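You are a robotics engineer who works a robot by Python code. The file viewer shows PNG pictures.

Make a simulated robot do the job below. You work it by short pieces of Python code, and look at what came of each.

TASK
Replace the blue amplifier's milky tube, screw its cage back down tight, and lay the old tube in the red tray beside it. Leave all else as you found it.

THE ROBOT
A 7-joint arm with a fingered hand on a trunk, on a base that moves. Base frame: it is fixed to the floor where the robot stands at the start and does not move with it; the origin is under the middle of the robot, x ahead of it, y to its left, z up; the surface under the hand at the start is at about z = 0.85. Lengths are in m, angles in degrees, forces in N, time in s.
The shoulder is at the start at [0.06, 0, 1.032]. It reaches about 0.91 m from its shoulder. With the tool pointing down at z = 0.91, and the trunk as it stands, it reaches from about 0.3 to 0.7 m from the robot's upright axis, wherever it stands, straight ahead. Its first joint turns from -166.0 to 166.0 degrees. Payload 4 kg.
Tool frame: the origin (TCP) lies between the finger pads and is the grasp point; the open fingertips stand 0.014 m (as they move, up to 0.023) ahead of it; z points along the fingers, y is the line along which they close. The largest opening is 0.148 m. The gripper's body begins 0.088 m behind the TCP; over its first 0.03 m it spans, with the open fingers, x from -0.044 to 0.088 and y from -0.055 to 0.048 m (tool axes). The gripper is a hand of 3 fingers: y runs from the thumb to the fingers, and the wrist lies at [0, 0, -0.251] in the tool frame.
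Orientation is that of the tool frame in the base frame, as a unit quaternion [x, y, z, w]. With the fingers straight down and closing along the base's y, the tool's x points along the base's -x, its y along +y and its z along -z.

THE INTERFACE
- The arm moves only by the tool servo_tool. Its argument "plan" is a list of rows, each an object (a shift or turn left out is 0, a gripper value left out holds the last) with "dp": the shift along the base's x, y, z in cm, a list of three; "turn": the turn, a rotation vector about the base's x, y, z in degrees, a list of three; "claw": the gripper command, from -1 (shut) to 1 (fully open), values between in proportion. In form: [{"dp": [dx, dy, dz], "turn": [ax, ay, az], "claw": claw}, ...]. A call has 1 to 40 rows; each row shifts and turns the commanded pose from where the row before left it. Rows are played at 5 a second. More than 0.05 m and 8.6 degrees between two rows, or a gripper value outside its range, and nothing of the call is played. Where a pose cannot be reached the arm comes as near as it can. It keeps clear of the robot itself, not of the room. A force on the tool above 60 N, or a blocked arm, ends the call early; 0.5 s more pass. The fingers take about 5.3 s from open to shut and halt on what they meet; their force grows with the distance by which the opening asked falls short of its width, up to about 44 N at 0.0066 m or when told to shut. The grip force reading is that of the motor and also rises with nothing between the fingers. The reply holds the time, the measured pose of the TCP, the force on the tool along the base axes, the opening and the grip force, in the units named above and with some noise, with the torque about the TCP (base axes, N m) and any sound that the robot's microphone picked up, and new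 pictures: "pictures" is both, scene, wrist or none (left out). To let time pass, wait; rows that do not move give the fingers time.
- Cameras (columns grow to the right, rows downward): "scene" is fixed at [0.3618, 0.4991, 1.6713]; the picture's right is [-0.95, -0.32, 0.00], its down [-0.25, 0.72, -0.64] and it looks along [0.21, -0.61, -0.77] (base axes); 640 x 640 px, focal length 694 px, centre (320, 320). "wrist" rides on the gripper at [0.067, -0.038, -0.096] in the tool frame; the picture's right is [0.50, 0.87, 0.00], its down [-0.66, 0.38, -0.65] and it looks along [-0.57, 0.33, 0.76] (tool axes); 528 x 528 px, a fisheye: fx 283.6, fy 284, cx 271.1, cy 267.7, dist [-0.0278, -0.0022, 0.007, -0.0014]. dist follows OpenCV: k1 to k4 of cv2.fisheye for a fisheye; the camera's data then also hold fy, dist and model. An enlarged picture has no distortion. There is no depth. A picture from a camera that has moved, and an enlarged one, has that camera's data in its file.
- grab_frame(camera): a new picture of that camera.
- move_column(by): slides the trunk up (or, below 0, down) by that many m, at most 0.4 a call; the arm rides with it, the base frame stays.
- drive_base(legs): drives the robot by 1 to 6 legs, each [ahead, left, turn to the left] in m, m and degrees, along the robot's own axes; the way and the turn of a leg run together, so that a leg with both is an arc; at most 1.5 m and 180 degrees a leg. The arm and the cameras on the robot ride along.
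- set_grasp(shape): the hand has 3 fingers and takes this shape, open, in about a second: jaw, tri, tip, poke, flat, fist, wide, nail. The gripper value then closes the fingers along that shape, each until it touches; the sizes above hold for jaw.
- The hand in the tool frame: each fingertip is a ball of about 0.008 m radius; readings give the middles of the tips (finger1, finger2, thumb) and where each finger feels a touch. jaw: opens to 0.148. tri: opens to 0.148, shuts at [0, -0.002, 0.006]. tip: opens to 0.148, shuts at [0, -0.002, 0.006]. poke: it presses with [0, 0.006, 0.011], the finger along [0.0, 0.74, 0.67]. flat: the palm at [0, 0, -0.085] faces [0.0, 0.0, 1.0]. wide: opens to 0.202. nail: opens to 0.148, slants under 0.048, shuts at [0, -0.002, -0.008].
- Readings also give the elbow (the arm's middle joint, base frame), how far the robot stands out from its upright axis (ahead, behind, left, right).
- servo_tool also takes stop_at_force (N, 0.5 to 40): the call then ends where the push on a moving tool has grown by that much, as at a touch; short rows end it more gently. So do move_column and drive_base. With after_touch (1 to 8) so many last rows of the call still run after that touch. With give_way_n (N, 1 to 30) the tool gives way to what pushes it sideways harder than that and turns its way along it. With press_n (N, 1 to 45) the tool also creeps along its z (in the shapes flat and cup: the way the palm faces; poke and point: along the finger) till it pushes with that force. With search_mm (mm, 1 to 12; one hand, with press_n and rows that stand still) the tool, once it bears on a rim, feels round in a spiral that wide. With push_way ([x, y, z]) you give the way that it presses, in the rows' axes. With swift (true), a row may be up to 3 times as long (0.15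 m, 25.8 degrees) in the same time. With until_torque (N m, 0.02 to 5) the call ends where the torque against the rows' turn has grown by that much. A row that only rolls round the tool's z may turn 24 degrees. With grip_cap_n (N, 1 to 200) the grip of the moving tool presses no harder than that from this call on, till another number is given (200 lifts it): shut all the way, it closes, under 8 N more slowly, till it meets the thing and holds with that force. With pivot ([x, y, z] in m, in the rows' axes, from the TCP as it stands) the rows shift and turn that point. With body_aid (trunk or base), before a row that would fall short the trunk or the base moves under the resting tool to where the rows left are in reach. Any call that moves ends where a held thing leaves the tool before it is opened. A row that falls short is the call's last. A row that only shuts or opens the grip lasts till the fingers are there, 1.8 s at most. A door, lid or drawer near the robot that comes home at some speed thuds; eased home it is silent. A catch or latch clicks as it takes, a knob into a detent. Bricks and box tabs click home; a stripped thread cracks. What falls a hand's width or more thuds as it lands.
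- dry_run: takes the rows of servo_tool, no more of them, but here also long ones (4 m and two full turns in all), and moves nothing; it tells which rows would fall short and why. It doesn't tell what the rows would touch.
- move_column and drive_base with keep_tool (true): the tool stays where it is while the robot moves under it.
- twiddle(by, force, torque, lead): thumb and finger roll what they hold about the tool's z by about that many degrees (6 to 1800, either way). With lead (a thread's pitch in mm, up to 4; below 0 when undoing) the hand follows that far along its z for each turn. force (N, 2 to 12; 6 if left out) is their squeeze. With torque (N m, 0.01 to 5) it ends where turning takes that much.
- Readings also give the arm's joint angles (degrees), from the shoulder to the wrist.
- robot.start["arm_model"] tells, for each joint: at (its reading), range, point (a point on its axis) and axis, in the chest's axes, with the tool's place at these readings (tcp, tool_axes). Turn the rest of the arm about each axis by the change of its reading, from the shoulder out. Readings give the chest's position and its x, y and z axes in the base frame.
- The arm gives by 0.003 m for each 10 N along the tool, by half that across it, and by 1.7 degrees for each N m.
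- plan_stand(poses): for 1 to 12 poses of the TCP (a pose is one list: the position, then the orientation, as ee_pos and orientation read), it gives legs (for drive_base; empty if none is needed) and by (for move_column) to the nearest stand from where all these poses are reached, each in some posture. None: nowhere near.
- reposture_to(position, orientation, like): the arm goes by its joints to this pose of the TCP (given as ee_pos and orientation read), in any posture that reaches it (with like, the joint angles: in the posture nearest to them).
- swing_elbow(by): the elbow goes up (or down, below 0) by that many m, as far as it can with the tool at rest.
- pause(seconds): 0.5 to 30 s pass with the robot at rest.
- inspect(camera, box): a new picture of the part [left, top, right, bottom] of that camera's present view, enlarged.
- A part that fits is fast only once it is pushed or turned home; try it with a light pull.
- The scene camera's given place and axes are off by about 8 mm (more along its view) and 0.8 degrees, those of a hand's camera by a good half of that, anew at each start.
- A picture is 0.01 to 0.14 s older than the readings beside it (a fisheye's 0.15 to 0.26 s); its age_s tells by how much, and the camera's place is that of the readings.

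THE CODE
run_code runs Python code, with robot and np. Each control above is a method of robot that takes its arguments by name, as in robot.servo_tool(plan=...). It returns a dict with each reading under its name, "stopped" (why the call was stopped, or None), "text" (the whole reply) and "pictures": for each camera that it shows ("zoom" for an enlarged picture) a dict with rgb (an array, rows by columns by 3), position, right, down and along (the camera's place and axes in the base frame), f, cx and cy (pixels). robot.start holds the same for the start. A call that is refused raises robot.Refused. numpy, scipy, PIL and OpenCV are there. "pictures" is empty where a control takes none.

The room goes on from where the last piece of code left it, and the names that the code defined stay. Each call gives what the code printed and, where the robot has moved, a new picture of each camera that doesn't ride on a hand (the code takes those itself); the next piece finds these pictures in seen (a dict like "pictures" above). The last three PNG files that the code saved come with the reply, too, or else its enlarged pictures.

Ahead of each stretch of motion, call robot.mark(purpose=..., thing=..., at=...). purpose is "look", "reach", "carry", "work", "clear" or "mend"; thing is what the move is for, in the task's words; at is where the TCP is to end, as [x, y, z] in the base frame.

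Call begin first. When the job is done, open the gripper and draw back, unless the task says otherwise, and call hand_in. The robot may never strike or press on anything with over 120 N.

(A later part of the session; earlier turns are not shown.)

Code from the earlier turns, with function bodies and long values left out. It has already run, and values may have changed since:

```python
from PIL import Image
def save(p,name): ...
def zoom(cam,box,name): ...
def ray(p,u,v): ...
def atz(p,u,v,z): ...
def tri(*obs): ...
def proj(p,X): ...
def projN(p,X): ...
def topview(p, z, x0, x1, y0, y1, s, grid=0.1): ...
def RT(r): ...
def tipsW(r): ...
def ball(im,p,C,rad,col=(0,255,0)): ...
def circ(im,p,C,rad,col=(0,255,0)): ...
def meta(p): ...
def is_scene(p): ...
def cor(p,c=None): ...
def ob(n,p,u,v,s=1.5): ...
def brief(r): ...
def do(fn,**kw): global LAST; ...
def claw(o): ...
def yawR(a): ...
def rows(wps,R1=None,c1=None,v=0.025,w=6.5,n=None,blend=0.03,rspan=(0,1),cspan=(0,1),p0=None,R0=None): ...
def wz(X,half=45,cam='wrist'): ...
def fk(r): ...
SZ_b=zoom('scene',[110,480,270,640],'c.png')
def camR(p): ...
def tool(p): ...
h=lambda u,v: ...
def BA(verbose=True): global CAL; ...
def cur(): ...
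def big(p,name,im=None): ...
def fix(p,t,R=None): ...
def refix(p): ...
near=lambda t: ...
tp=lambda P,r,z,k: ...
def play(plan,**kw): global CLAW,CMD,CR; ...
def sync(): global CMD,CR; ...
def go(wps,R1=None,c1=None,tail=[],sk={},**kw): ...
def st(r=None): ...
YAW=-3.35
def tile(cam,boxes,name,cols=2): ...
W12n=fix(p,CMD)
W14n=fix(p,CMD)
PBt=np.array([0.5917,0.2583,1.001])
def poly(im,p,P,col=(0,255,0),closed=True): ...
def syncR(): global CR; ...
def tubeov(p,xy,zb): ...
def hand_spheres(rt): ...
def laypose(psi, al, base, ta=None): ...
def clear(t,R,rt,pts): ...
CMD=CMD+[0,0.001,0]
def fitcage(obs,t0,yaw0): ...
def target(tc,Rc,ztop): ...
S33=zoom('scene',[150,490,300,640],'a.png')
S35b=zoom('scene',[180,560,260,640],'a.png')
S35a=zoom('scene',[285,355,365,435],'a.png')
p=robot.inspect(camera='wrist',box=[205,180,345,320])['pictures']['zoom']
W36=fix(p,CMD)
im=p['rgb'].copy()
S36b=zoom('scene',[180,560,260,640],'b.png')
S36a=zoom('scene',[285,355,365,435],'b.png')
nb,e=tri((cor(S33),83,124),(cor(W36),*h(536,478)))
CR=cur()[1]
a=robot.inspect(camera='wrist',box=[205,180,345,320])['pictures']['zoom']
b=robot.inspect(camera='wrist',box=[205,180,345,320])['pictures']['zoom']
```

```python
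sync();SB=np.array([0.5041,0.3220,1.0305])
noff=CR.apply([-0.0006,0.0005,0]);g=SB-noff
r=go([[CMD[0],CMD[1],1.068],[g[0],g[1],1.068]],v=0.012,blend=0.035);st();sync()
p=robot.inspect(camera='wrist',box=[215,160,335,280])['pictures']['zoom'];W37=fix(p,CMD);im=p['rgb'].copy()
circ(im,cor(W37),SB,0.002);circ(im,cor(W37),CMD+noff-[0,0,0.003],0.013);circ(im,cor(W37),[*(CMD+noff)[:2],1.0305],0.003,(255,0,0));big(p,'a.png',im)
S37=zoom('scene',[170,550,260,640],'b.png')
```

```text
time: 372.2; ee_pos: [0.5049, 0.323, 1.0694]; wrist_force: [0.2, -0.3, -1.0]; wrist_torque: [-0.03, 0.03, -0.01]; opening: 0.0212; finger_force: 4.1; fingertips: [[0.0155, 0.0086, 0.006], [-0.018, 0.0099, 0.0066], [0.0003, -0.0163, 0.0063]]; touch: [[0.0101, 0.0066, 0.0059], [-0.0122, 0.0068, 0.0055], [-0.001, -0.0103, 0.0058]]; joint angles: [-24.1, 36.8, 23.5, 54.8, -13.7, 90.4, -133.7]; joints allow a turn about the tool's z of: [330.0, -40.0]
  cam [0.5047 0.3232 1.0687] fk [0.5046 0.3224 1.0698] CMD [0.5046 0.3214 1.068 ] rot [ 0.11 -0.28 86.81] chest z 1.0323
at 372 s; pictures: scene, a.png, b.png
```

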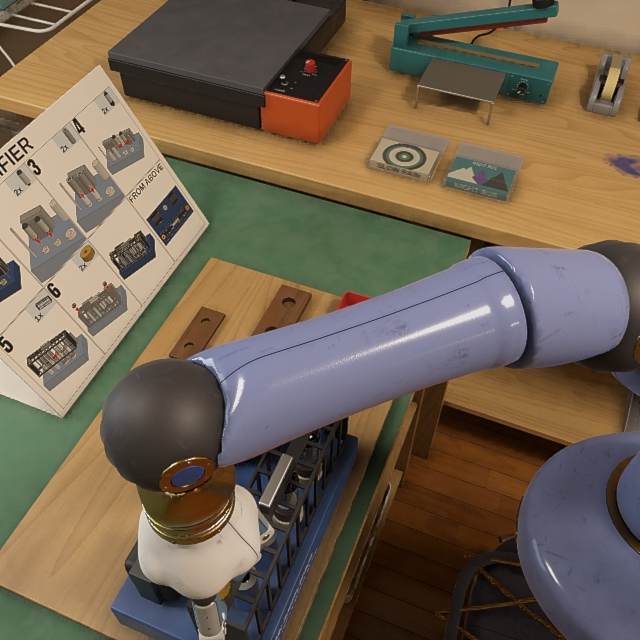

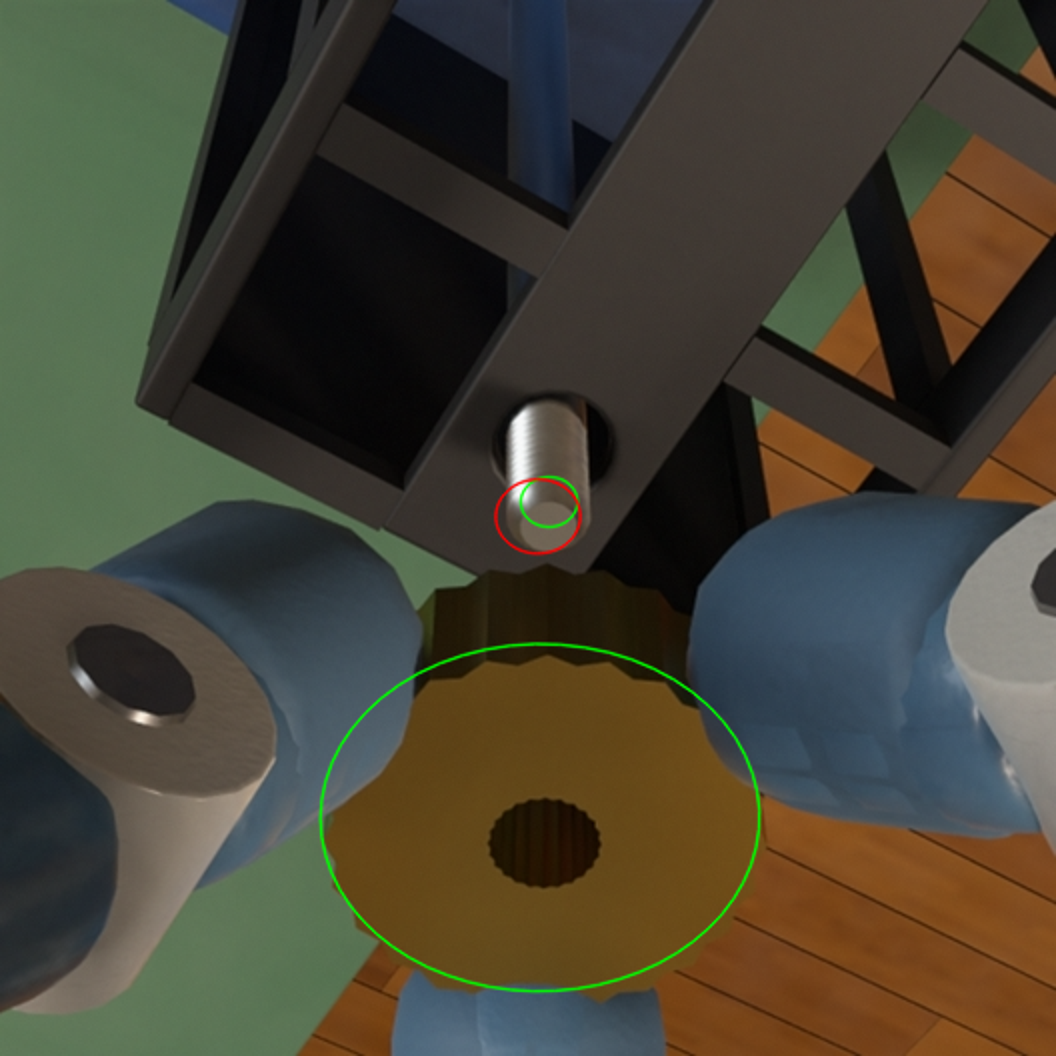

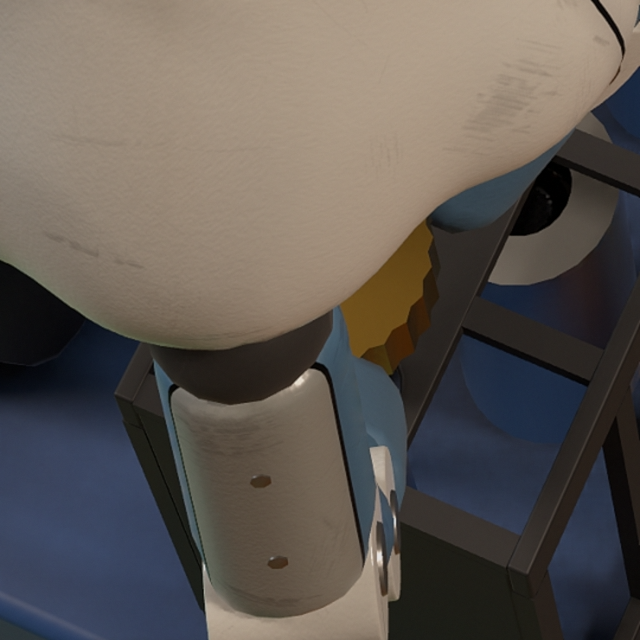

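```python
r=play([{'dp':[-0.03,-0.015,-0.3]}]+[{'dp':[0,0,-0.45]}]*3+[{'dp':[0,0,-0.3]}]+[{'dp':[0,0,-0.1]}]*14,stop_at_force=2.0);st()
p=robot.inspect(camera='wrist',box=[205,180,345,320])['pictures']['zoom'];big(p,'a.png')
S38=zoom('scene',[170,550,260,640],'b.png')
```

```text
time: 374.8; ee_pos: [0.5053, 0.3228, 1.0466]; wrist_force: [-0.1, -0.1, 1.2]; wrist_torque: [-0.03, 0.03, 0.02]; opening: 0.0222; finger_force: 4.3; fingertips: [[0.0158, 0.0098, 0.0048], [-0.018, 0.0099, 0.0066], [-0.0002, -0.0164, 0.0047]]; touch: [[0.0107, 0.0079, 0.0055], [-0.0126, 0.0054, 0.0058], [-0.0006, -0.011, 0.006]]; joint angles: [-23.4, 36.6, 23.5, 59.3, -13.7, 86.3, -133.3]; joints allow a turn about the tool's z of: [330.0, -40.0]; stopped in row 11: the force on the tool changed by as much as was asked; the commanded pose now lies on the row's line, as far along as the tool got
  cam [0.506  0.322  1.0476] fk [0.505  0.3221 1.047 ] CMD [0.5053 0.3223 1.047 ] rot [ 0.09 -0.26 86.78] chest z 1.0323
at 375 s; pictures: scene, a.png, b.png
```

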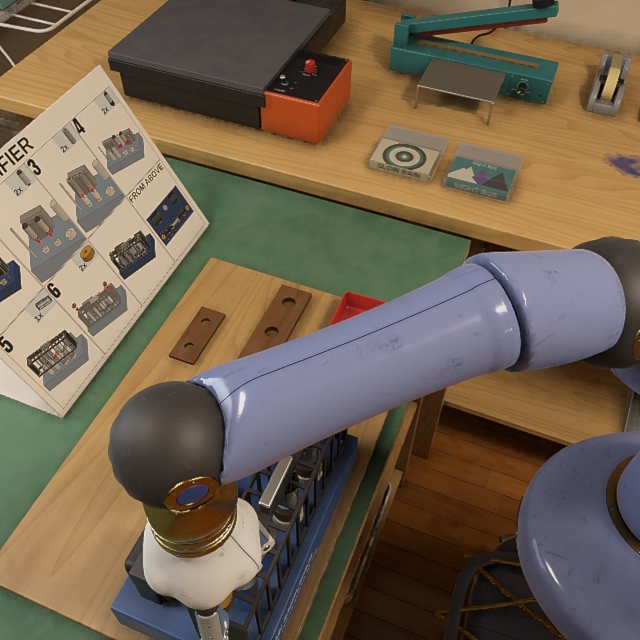

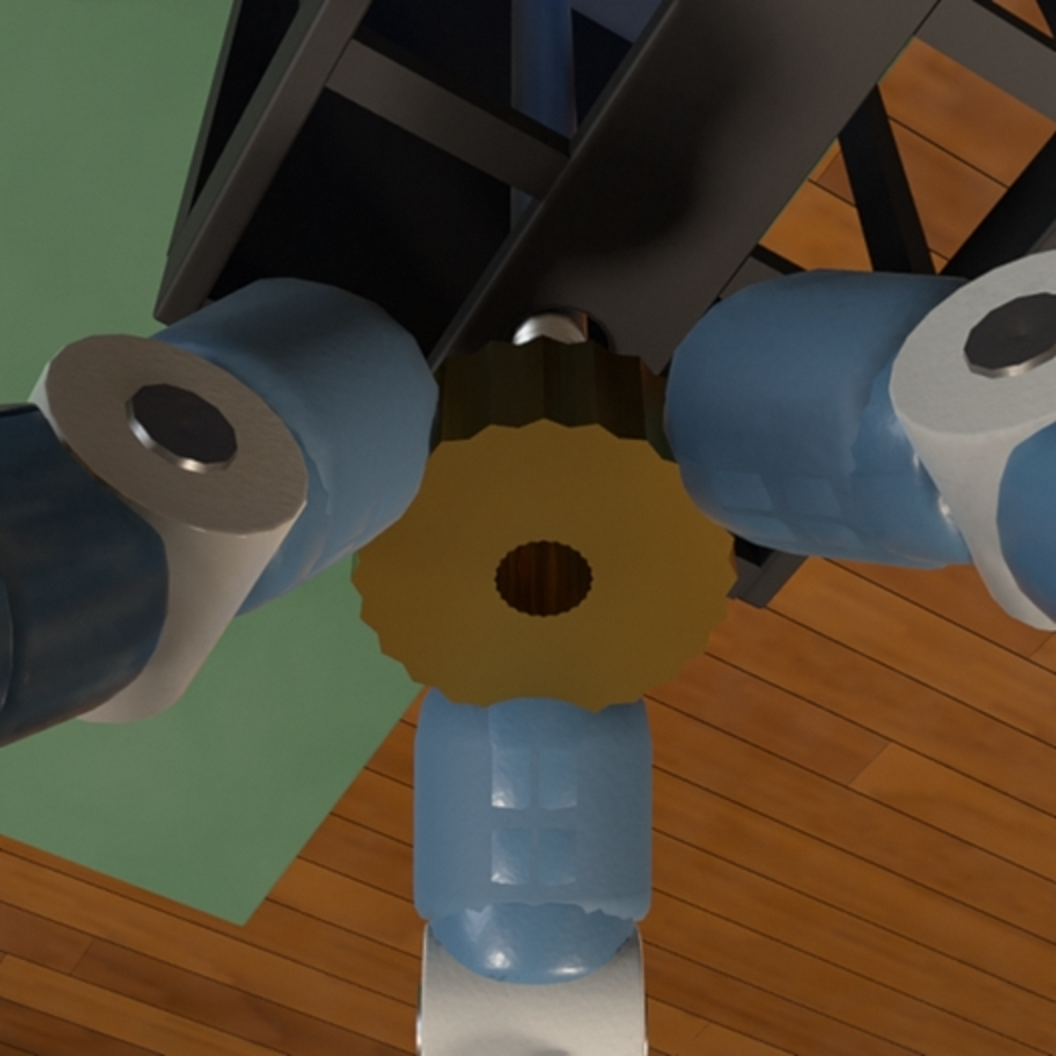

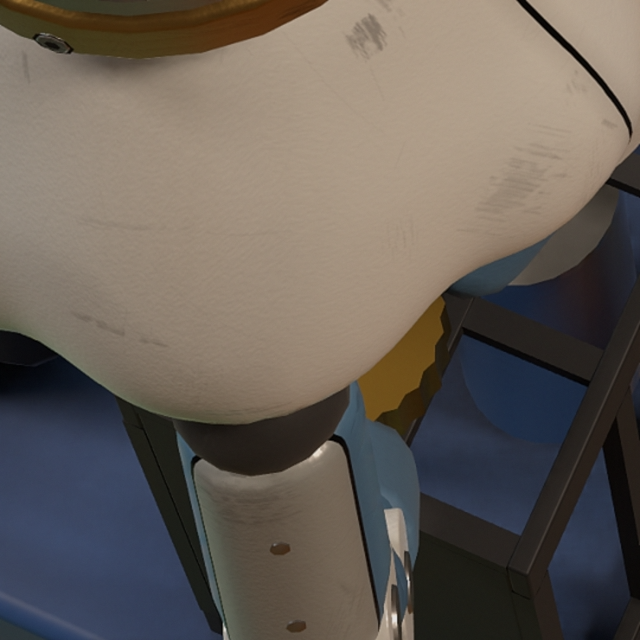

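```python
W38=fix(p,CMD)
S38z=zoom('scene',[195,570,255,630],'b.png');im=S38z['rgb'].copy()
st_=tri((cor(S36b),314,304),(cor(W37),*h(547,525)));print('stud',st_)
for z,c in((1.043,(255,0,0)),(1.0445,(0,255,0)),(1.046,(0,128,255))):
    X=atz(cor(W38),*h(544,578),z);print(X,X-st_[0]);circ(im,cor(S38z),X,0.013,c)
big(S38z,'b.png',im);big(S38z,'c.png')
pz=fix(robot.inspect(camera='wrist',box=[245,205,305,265])['pictures']['zoom'],CMD);im=pz['rgb'].copy()
X=atz(cor(W38),*h(544,578),1.0445);circ(im,cor(pz),[*X[:2],1.0185],0.003);big(pz,'a.png',im)
```

```text
stud (array([0.5037, 0.3227, 1.0324]), [0.00012604706603920105, 0.00012604706603936756])
[0.5033 0.3249 1.043 ] [-0.0004  0.0022  0.0106]
[0.5039 0.3238 1.0445] [0.0002 0.0011 0.0121]
[0.5045 0.3228 1.046 ] [0.0007 0.0001 0.0136]
at 375 s; pictures: b.png, c.png, a.png
```

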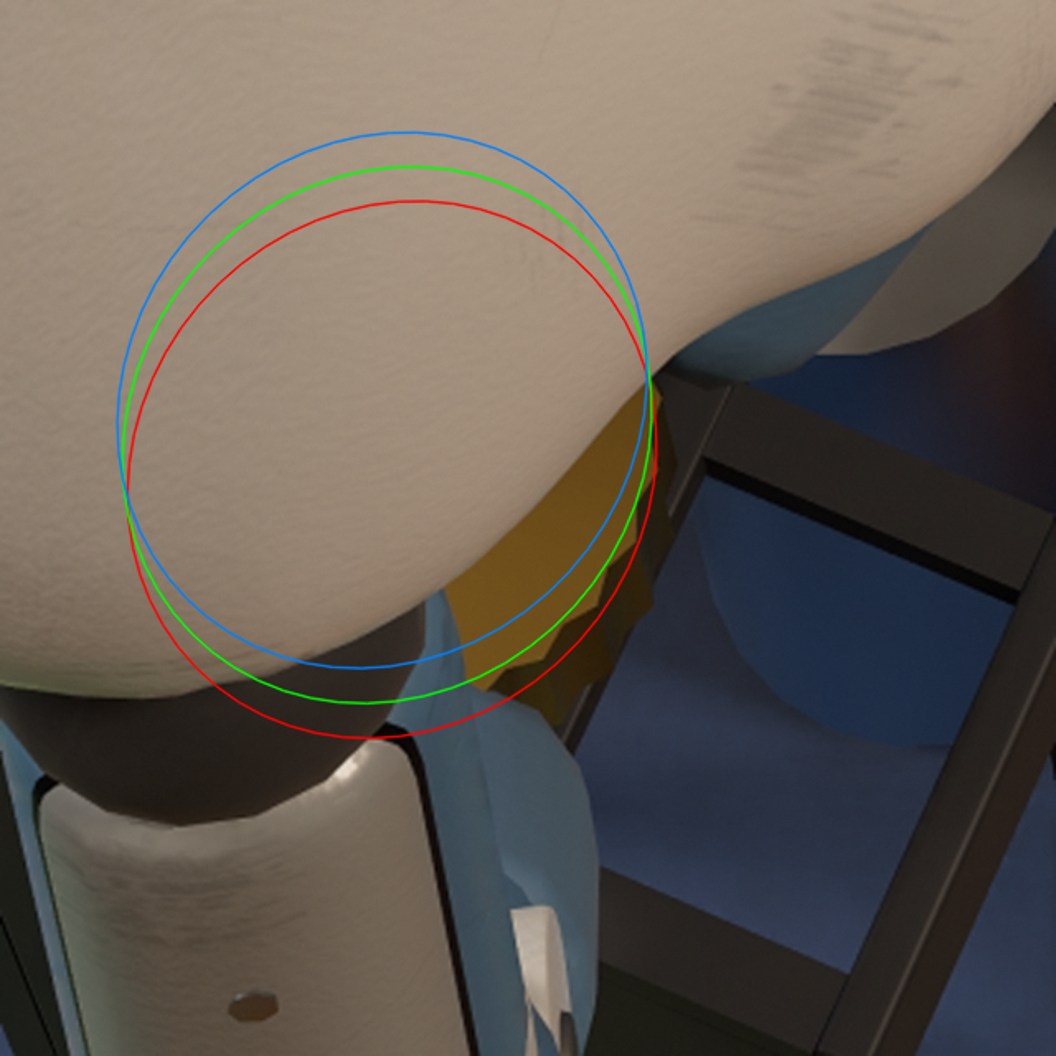

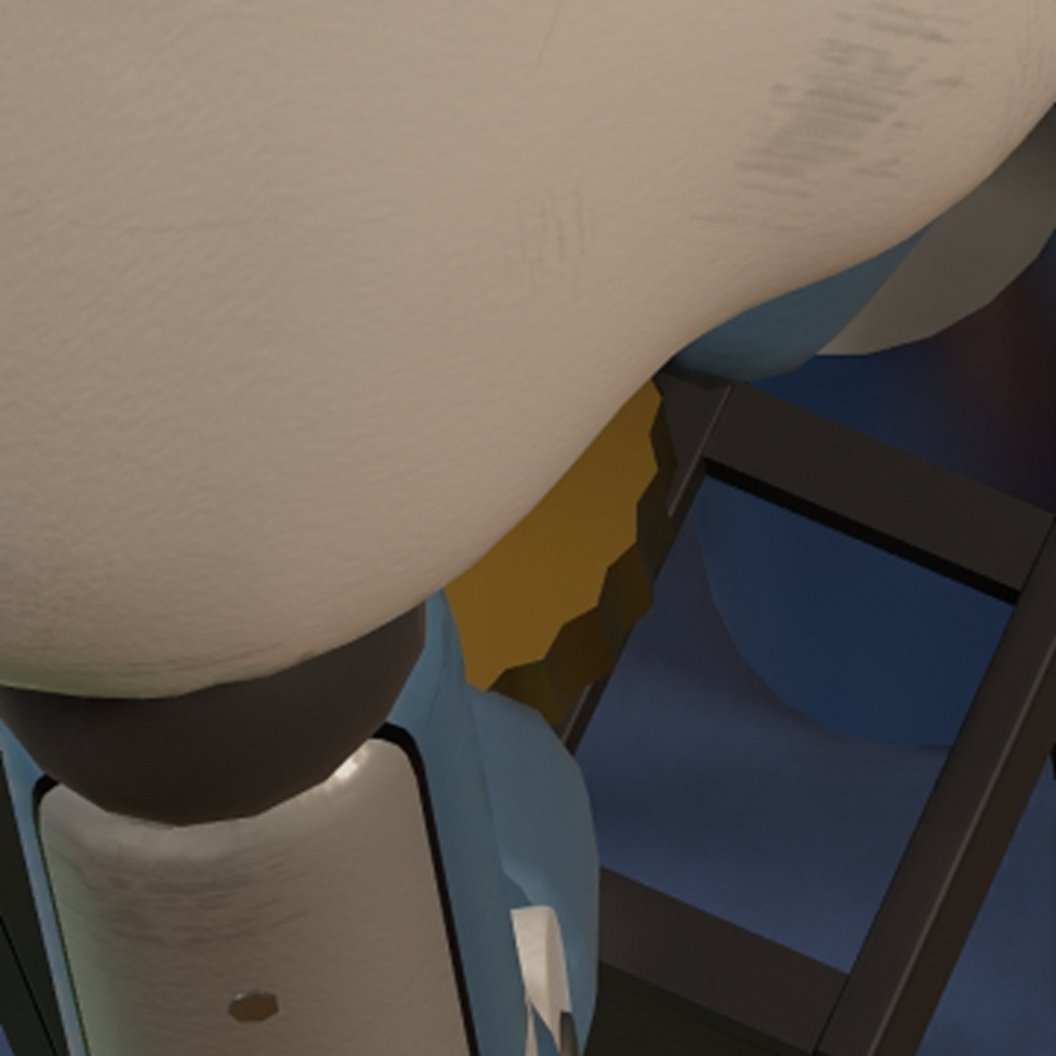

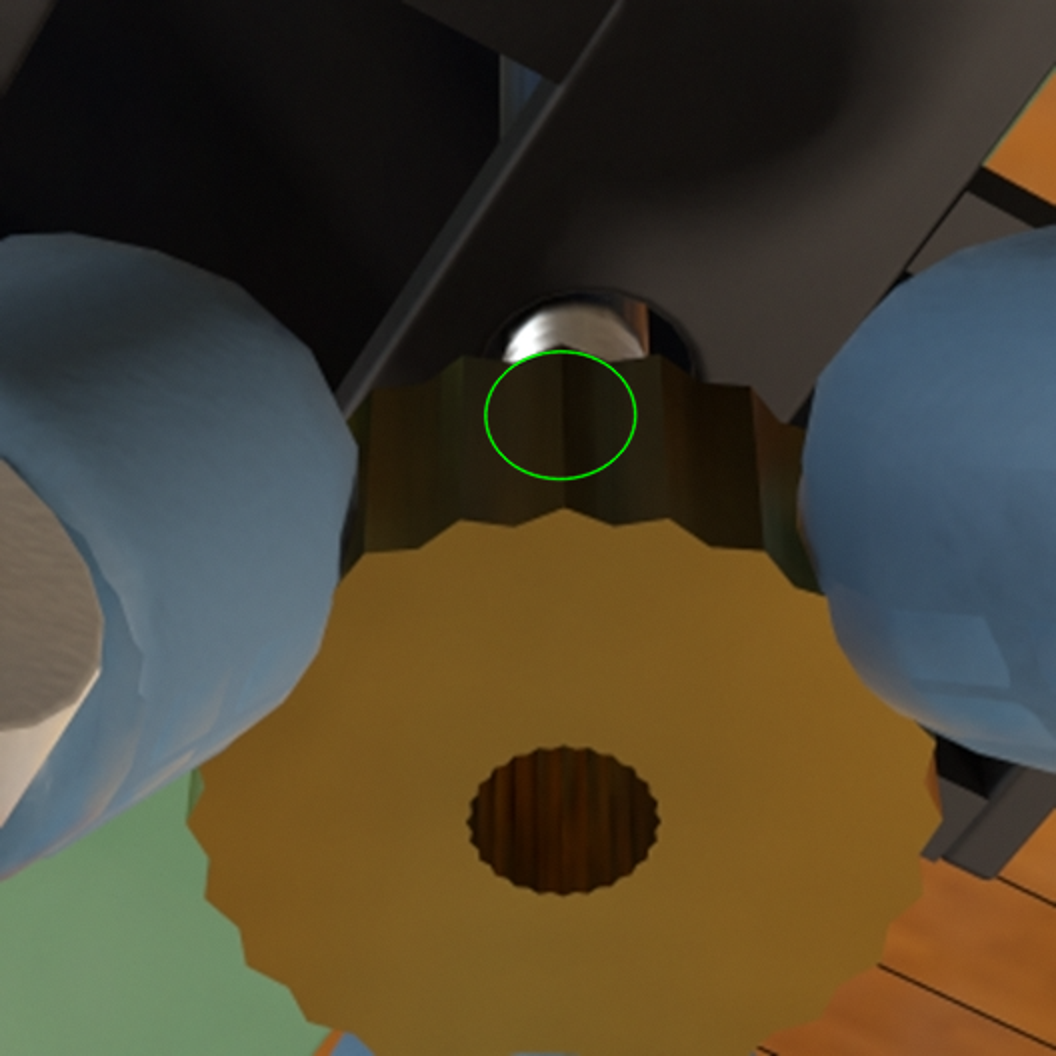

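```python
r=play([{'dp':[-0.005,-0.04,0]}]*4+[{}]*8,press_n=2);st()
p=robot.inspect(camera='wrist',box=[205,180,345,320])['pictures']['zoom'];big(p,'a.png')
S39=zoom('scene',[195,570,255,630],'b.png')
```

```text
time: 377.7; ee_pos: [0.5036, 0.321, 1.0415]; wrist_force: [0.0, -0.4, 0.8]; mean force: [0.58, -0.2, -0.24]; wrist_torque: [-0.04, -0.03, -0.01]; opening: 0.0222; finger_force: 4.3; fingertips: [[0.0158, 0.0098, 0.0048], [-0.018, 0.0099, 0.0066], [0.0008, -0.0172, 0.0058]]; touch: [[0.0099, 0.0075, 0.0052], [-0.0121, 0.0064, 0.0059], [-0.001, -0.0116, 0.0061]]; joint angles: [-23.1, 36.3, 23.6, 60.9, -13.6, 85.1, -133.2]; joints allow a turn about the tool's z of: [330.0, -40.0]
  cam [0.5045 0.3214 1.0405] fk [0.5036 0.3215 1.0411] CMD [0.5038 0.3214 1.0411] rot [ 0.02 -0.2  86.8 ] chest z 1.0324
at 378 s; pictures: scene, a.png, b.png
```

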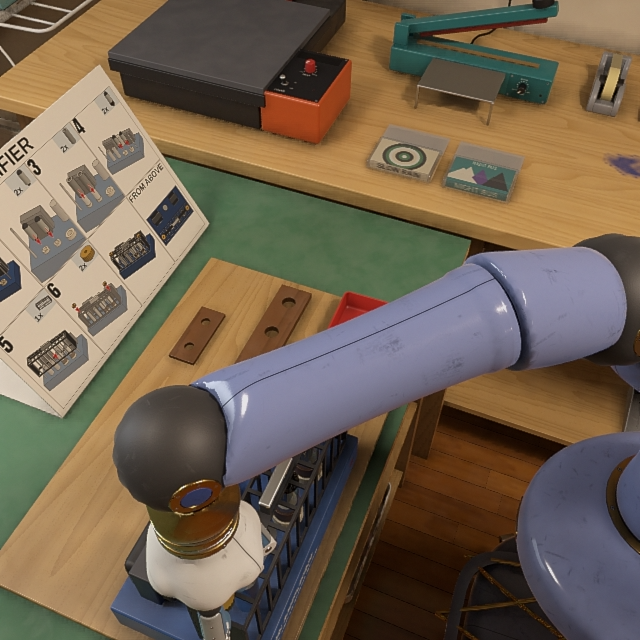

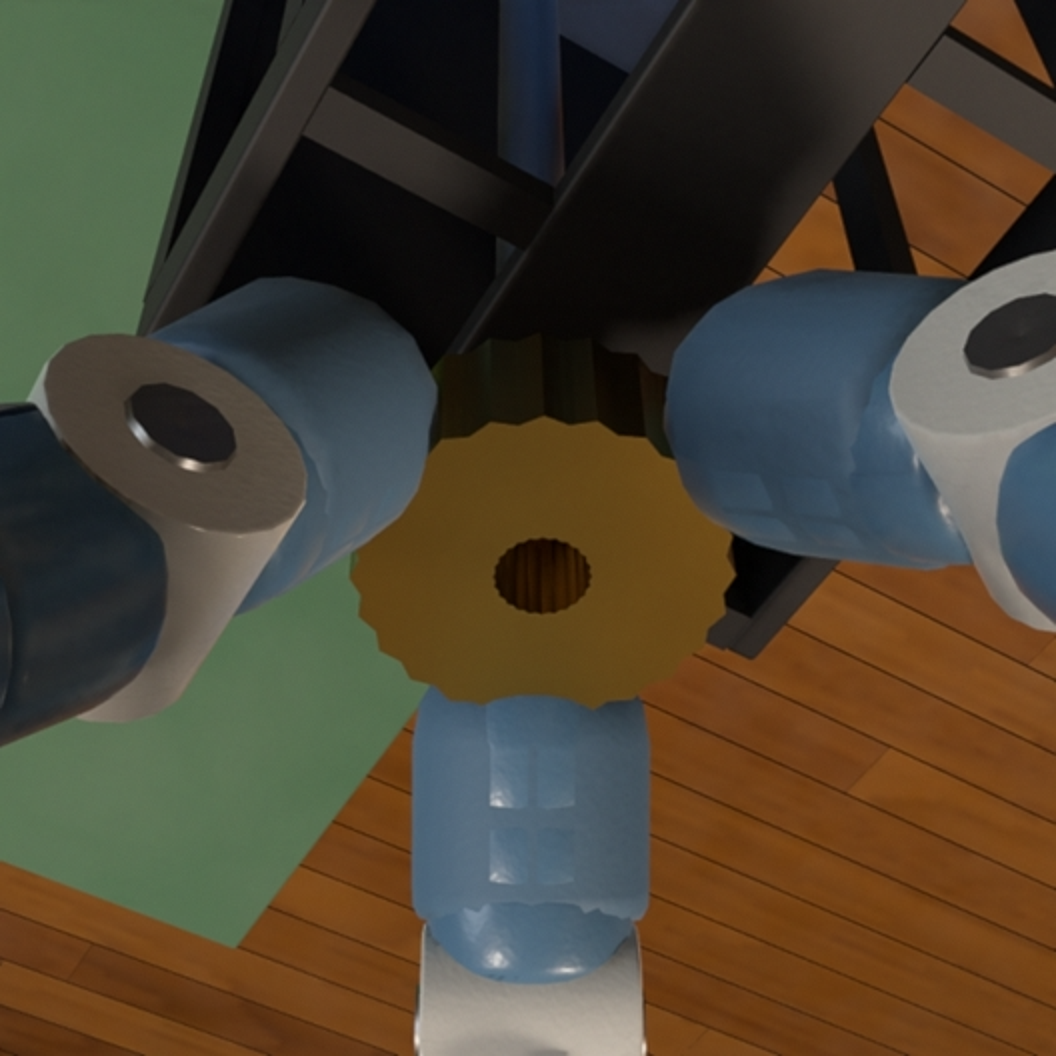

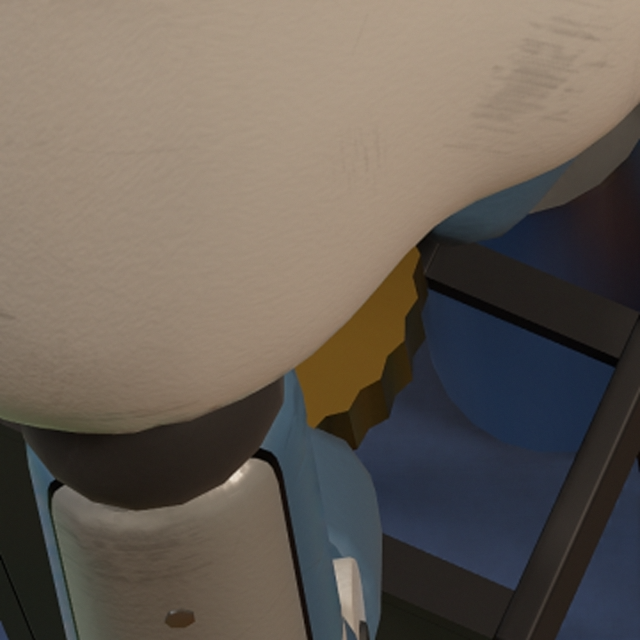

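```python
robot.mark(purpose='work',thing='screw the second cage nut down',at=[0.504,0.322,1.035])
r=play([{}]*8,press_n=2);st()
r=do('twiddle',by=1080,lead=1.0,force=4);sync();st()
p=robot.inspect(camera='wrist',box=[205,180,345,320])['pictures']['zoom'];big(p,'a.png')
```

```text
time: 379.5; ee_pos: [0.5041, 0.3212, 1.0376]; wrist_force: [2.2, 0.9, 2.8]; mean force: [1.38, -0.27, 0.36]; wrist_torque: [0.02, -0.02, 0.01]; opening: 0.0221; finger_force: 3.6; fingertips: [[0.0157, 0.0091, 0.0052], [-0.018, 0.0099, 0.0066], [0.0008, -0.0172, 0.0058]]; touch: [[0.0096, 0.0074, 0.005], [-0.0115, 0.0059, 0.0063], [-0.0005, -0.0108, 0.0066]]; joint angles: [-22.9, 36.2, 23.6, 61.6, -13.6, 84.4, -133.2]; joints allow a turn about the tool's z of: [330.0, -50.0]
  cam [0.5044 0.3208 1.0373] fk [0.5042 0.3208 1.0382] CMD [0.5042 0.3209 1.0378] rot [ 0.21 -0.3  86.92] chest z 1.0324
time: 430.2; ee_pos: [0.5032, 0.3225, 1.0346]; wrist_force: [0.3, -0.2, 0.3]; mean force: [0.06, -0.31, 0.07]; wrist_torque: [0.0, 0.0, 0.01]; opening: 0.0305; finger_force: 0.1; fingertips: [[0.0211, 0.0115, 0.0054], [-0.0212, 0.0123, 0.0062], [-0.0002, -0.0244, 0.0062]]; joint angles: [-35.2, 35.5, 1.3, 60.9, -0.6, 84.0, 40.3]; fingers rolled: 1080.0; strokes: 7
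  cam [0.5032 0.3241 1.0329] fk [0.5039 0.3226 1.0339] CMD [0.5035 0.323  1.0338] rot [ -0.29   0.26 -94.03] chest z 1.0323
at 430 s; pictures: scene, a.png
```

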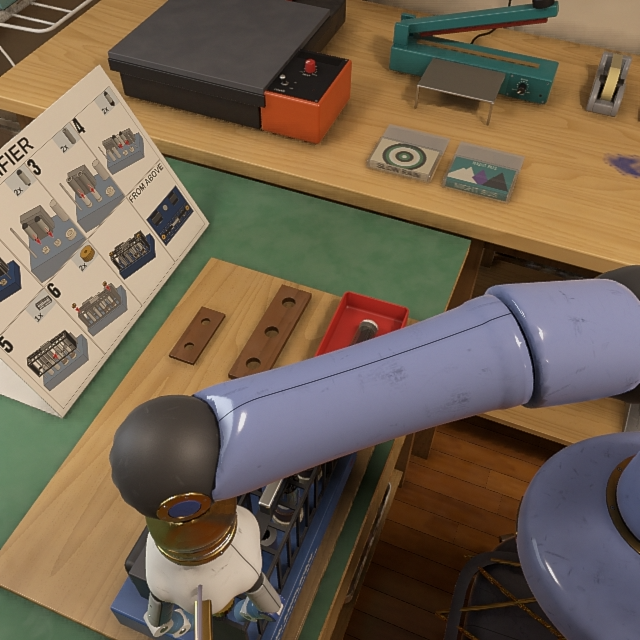

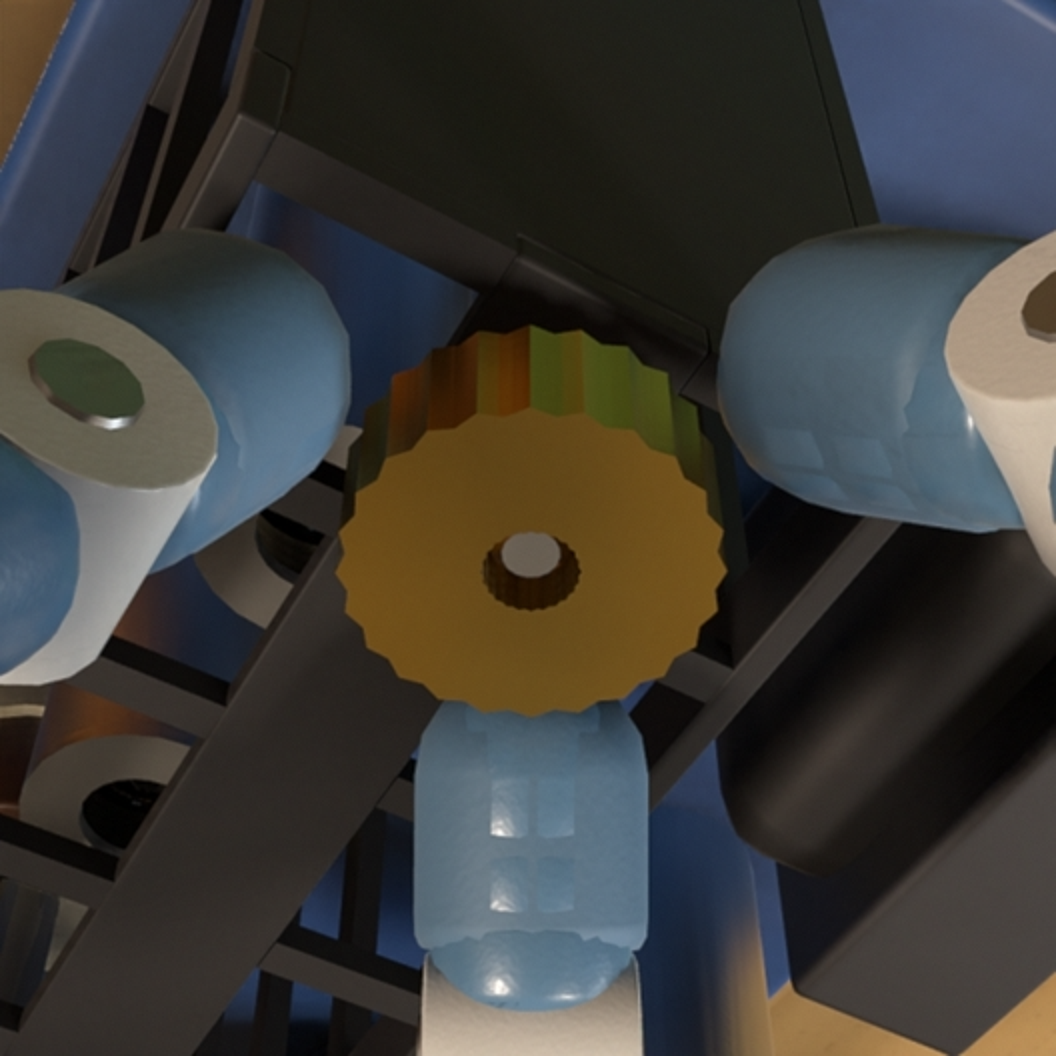

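```python
r=play([{'dp':[0.03,-0.05,0.2],'turn':[0.2,-0.1,0]}],grip_cap_n=24)
r=do('twiddle',by=720,lead=1.0,force=12,torque=0.2);sync();st()
p=robot.inspect(camera='wrist',box=[205,180,345,320])['pictures']['zoom']
Image.fromarray(np.hstack([W12n['rgb'],p['rgb']])).resize((1584,792),Image.BICUBIC).save('a.png')
```

```text
time: 469.6; ee_pos: [0.5058, 0.3226, 1.0315]; wrist_force: [-1.5, 1.0, 0.4]; mean force: [0.25, -0.46, 0.85]; wrist_torque: [-0.02, 0.0, -0.02]; opening: 0.0286; finger_force: 0.0; fingertips: [[0.0189, 0.0077, 0.0058], [-0.015, 0.014, 0.005], [0.0003, -0.0229, 0.0059]]; touch: [-, [-0.0171, 0.0099, 0.0141], [-0.0025, -0.025, 0.0151]]; joint angles: [-31.7, 36.2, 7.8, 60.3, -4.7, 84.6, 16.3]; fingers rolled: 546.0; strokes: 6; stopped: the twist at the wrist rose to the torque asked for
  cam [0.5053 0.3234 1.0325] fk [0.5049 0.322  1.0321] CMD [0.5052 0.3225 1.0321] rot [ -0.81   0.23 -67.69] chest z 1.0323
at 470 s; pictures: scene, a.png
```

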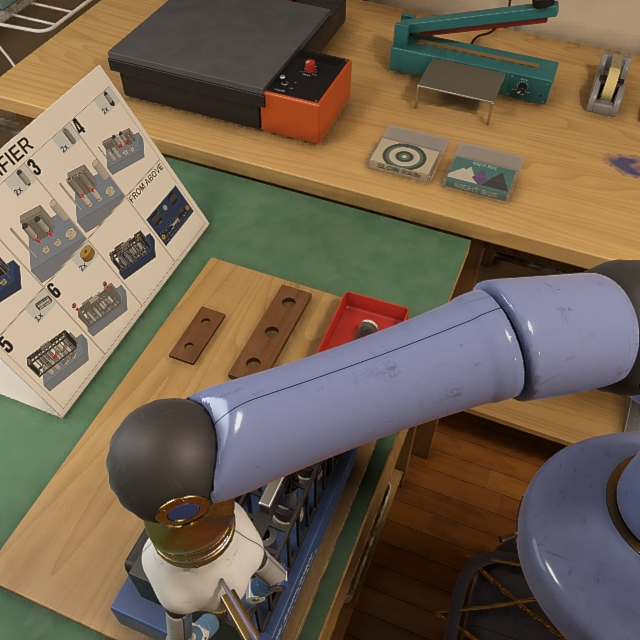

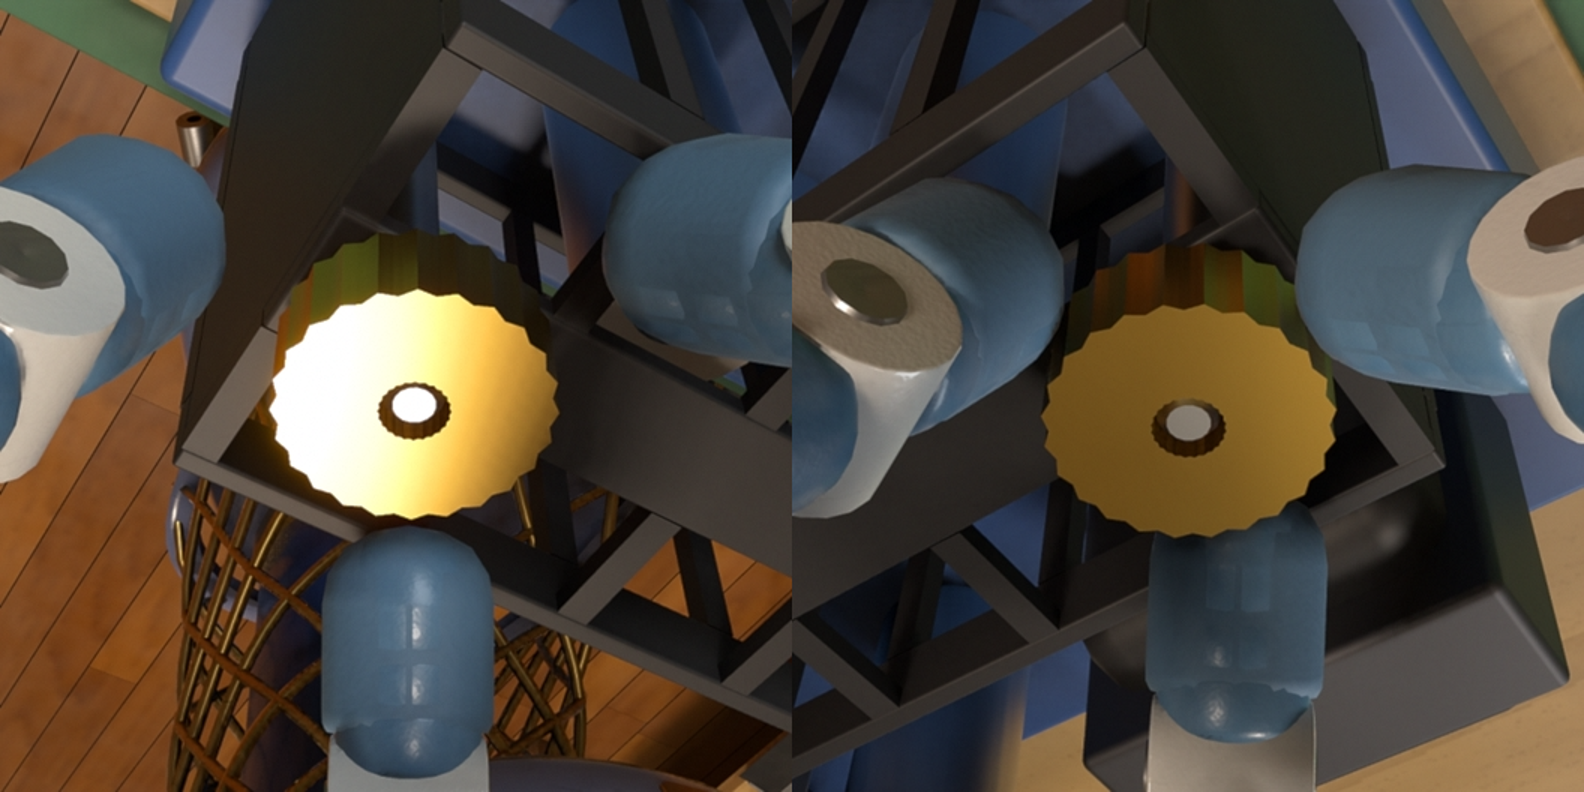

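```python
syncR();y0=np.degrees(np.arctan2(*CR.apply([0,1,0])[1::-1]))-90;print(y0)
Wb=fix(p,CMD)
r=go([[0.5042,0.3222,1.0355]],R1=yawR(y0),n=3,tail=[{'claw':-1},{},{}],sk=dict(grip_cap_n=22));st()
a=robot.inspect(camera='wrist',box=[205,180,345,320])['pictures']['zoom']
r=play([{'turn':[0,0,-1.5]}]*26,until_torque=0.22);st();syncR()
b=robot.inspect(camera='wrist',box=[205,180,345,320])['pictures']['zoom']
Image.fromarray(np.hstack([a['rgb'],b['rgb']])).resize((1584,792),Image.BICUBIC).save('a.png')
def nuttop(p,c,z=1.0318): return topview(cor(p),z,c[0]-.02,c[0]+.02,c[1]-.02,c[1]+.02,0.00008,0)[:500,:500]
Image.fromarray(np.hstack([nuttop(fix(q,CMD),SB) for q in (a,b)])).save('b.png')
```

```text
-67.68931787604993
time: 471.6; ee_pos: [0.5039, 0.322, 1.0365]; wrist_force: [-0.7, -1.7, 0.1]; mean force: [-1.34, -1.33, -0.03]; wrist_torque: [0.01, -0.02, 0.02]; opening: 0.0214; finger_force: 21.8; fingertips: [[0.0153, 0.0074, 0.0046], [-0.0145, 0.0086, 0.0055], [0.0003, -0.0169, 0.0047]]; touch: [[0.0105, 0.0065, 0.0048], [-0.011, 0.007, 0.0045], [0.0008, -0.0128, 0.0052]]; joint angles: [-31.5, 35.0, 7.9, 61.9, -4.5, 83.2, 16.3]; joints allow a turn about the tool's z of: [170.0, -210.0]
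  cam [0.5043 0.3234 1.0344] fk [0.5039 0.3217 1.0346] CMD [0.5042 0.3222 1.0355] rot [  0.24   0.11 -67.78] chest z 1.0323
time: 476.2; ee_pos: [0.5033, 0.3236, 1.0344]; wrist_force: [1.5, 2.6, -0.5]; wrist_torque: [0.0, -0.02, 0.26]; opening: 0.0221; finger_force: 21.7; fingertips: [[0.0143, 0.0058, 0.0045], [-0.015, 0.0112, 0.0047], [0.0005, -0.0158, 0.005]]; touch: [[0.0085, 0.0051, 0.0057], [-0.0118, 0.0076, 0.0051], [-0.0001, -0.0108, 0.005]]; joint angles: [-34.2, 35.2, 3.6, 61.4, -2.1, 83.5, 37.7]; joints allow a turn about the tool's z of: [150.0, -230.0]; stopped in row 17: the torque grew by the amount asked; the commanded pose is now the measured one
  cam [0.5041 0.3244 1.0347] fk [0.5029 0.3244 1.0341] CMD [0.5033 0.3242 1.0344] rot [  0.06  -0.04 -90.37] chest z 1.0324
at 476 s; pictures: scene, a.png, b.png
```

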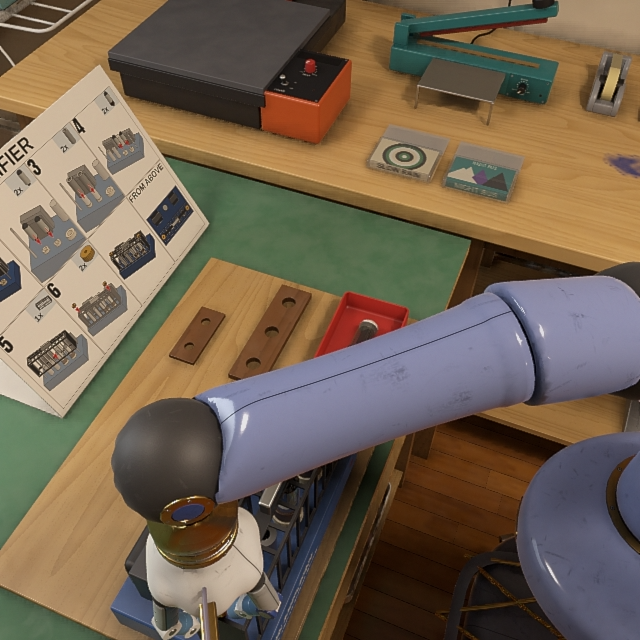

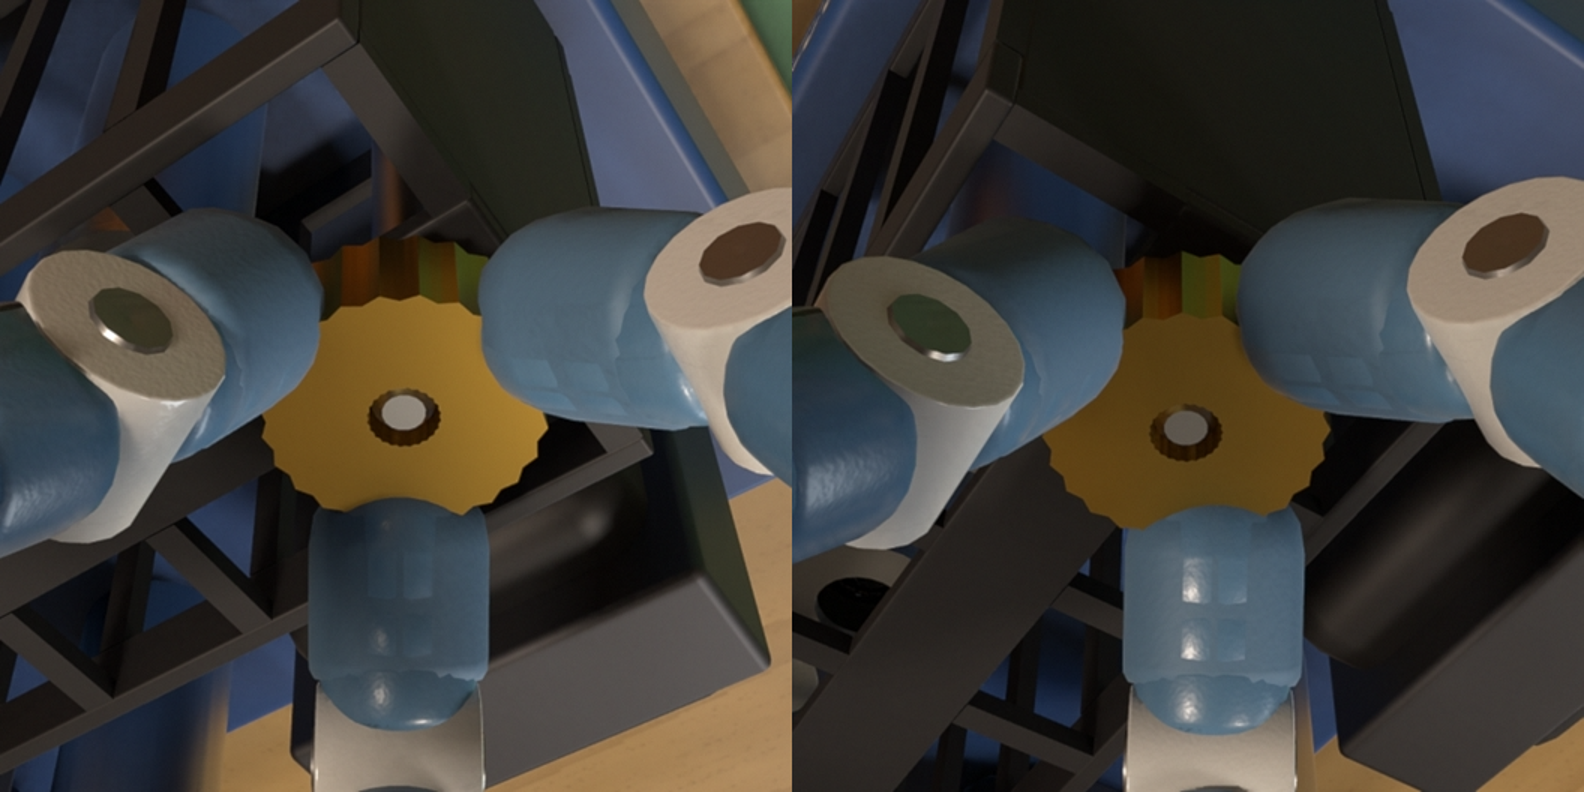

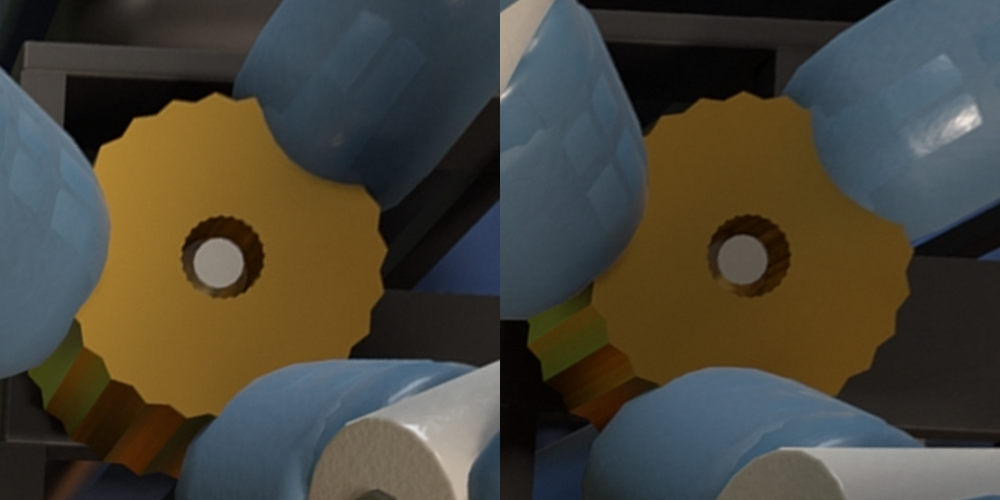

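```python
robot.mark(purpose='clear',thing='second cage nut',at=[0.38,0.1,1.1])
r=play([{'claw':claw(0.04)}],grip_cap_n=4);syncR()
r=go([[CMD[0],CMD[1],1.095],[0.36,0.12,1.1]],R1=yawR(-125),rspan=(0.2,1),v=0.035);st()
S40=zoom('scene',[110,480,270,640],'c.png');Image.fromarray(np.hstack([SZ_b['rgb'],S40['rgb']])).save('c.png')
robot.mark(purpose='mend',thing='find the dropped cage nut',at=[0.21,0.92,1.1])
r=do('drive_base',legs=[[-0.15,0.8,0]]);syncR();print(r['text'])
W41=robot.grab_frame(camera='wrist')['pictures']['wrist'];big(W41,'a.png')
S41=zoom('scene',[380,380,640,640],'b.png')
```

```text
time: 480.5; ee_pos: [0.3582, 0.1211, 1.1038]; wrist_force: [0.4, -0.4, 0.6]; wrist_torque: [0.01, -0.01, 0.02]; opening: 0.0401; finger_force: 0.1; fingertips: [[0.0237, 0.0131, 0.0057], [-0.0241, 0.0143, 0.0057], [0.0009, -0.0281, 0.0058]]; joint angles: [-26.3, -6.9, -4.0, 106.2, -0.4, 80.4, 57.5]; joints allow a turn about the tool's z of: [110.0, -230.0]
  cam [0.3596 0.1211 1.1033] fk [0.3587 0.1203 1.103 ] CMD [0.36 0.12 1.1 ] rot [   0.25    0.05 -125.02] chest z 1.0323
time: 486.6
ee_pos: [0.2167, 0.9293, 1.1029]
orientation: [0.889, 0.459, 0.0, 0.0]
wrist_force: [-0.2, 0.6, 0.6]
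wrist_torque: [-0.05, 0.02, -0.02]
opening: 0.0401
finger_force: 0.1
shape: tip
fingertips: [[0.0237, 0.0131, 0.0057], [-0.0241, 0.0143, 0.0057], [0.0009, -0.0281, 0.0058]]
joint angles: [-26.4, -6.8, -3.9, 106.2, -0.5, 80.5, 57.5]
elbow: [-0.0863, 0.8101, 1.3702]
trunk travel left (down, up): [-0.467, 0.123]
robot x, y, heading: [-0.1419, 0.8075, -0.6]
stands out: [0.424, 0.32, 0.32, 0.321]
chest position: [-0.1432, 0.8106, 1.0315]
chest axes: [[1.0, -0.008, -0.0003], [0.008, 1.0, -0.0003], [0.0003, 0.0003, 1.0]]
at 487 s; pictures: scene, c.png, a.png, b.png
```

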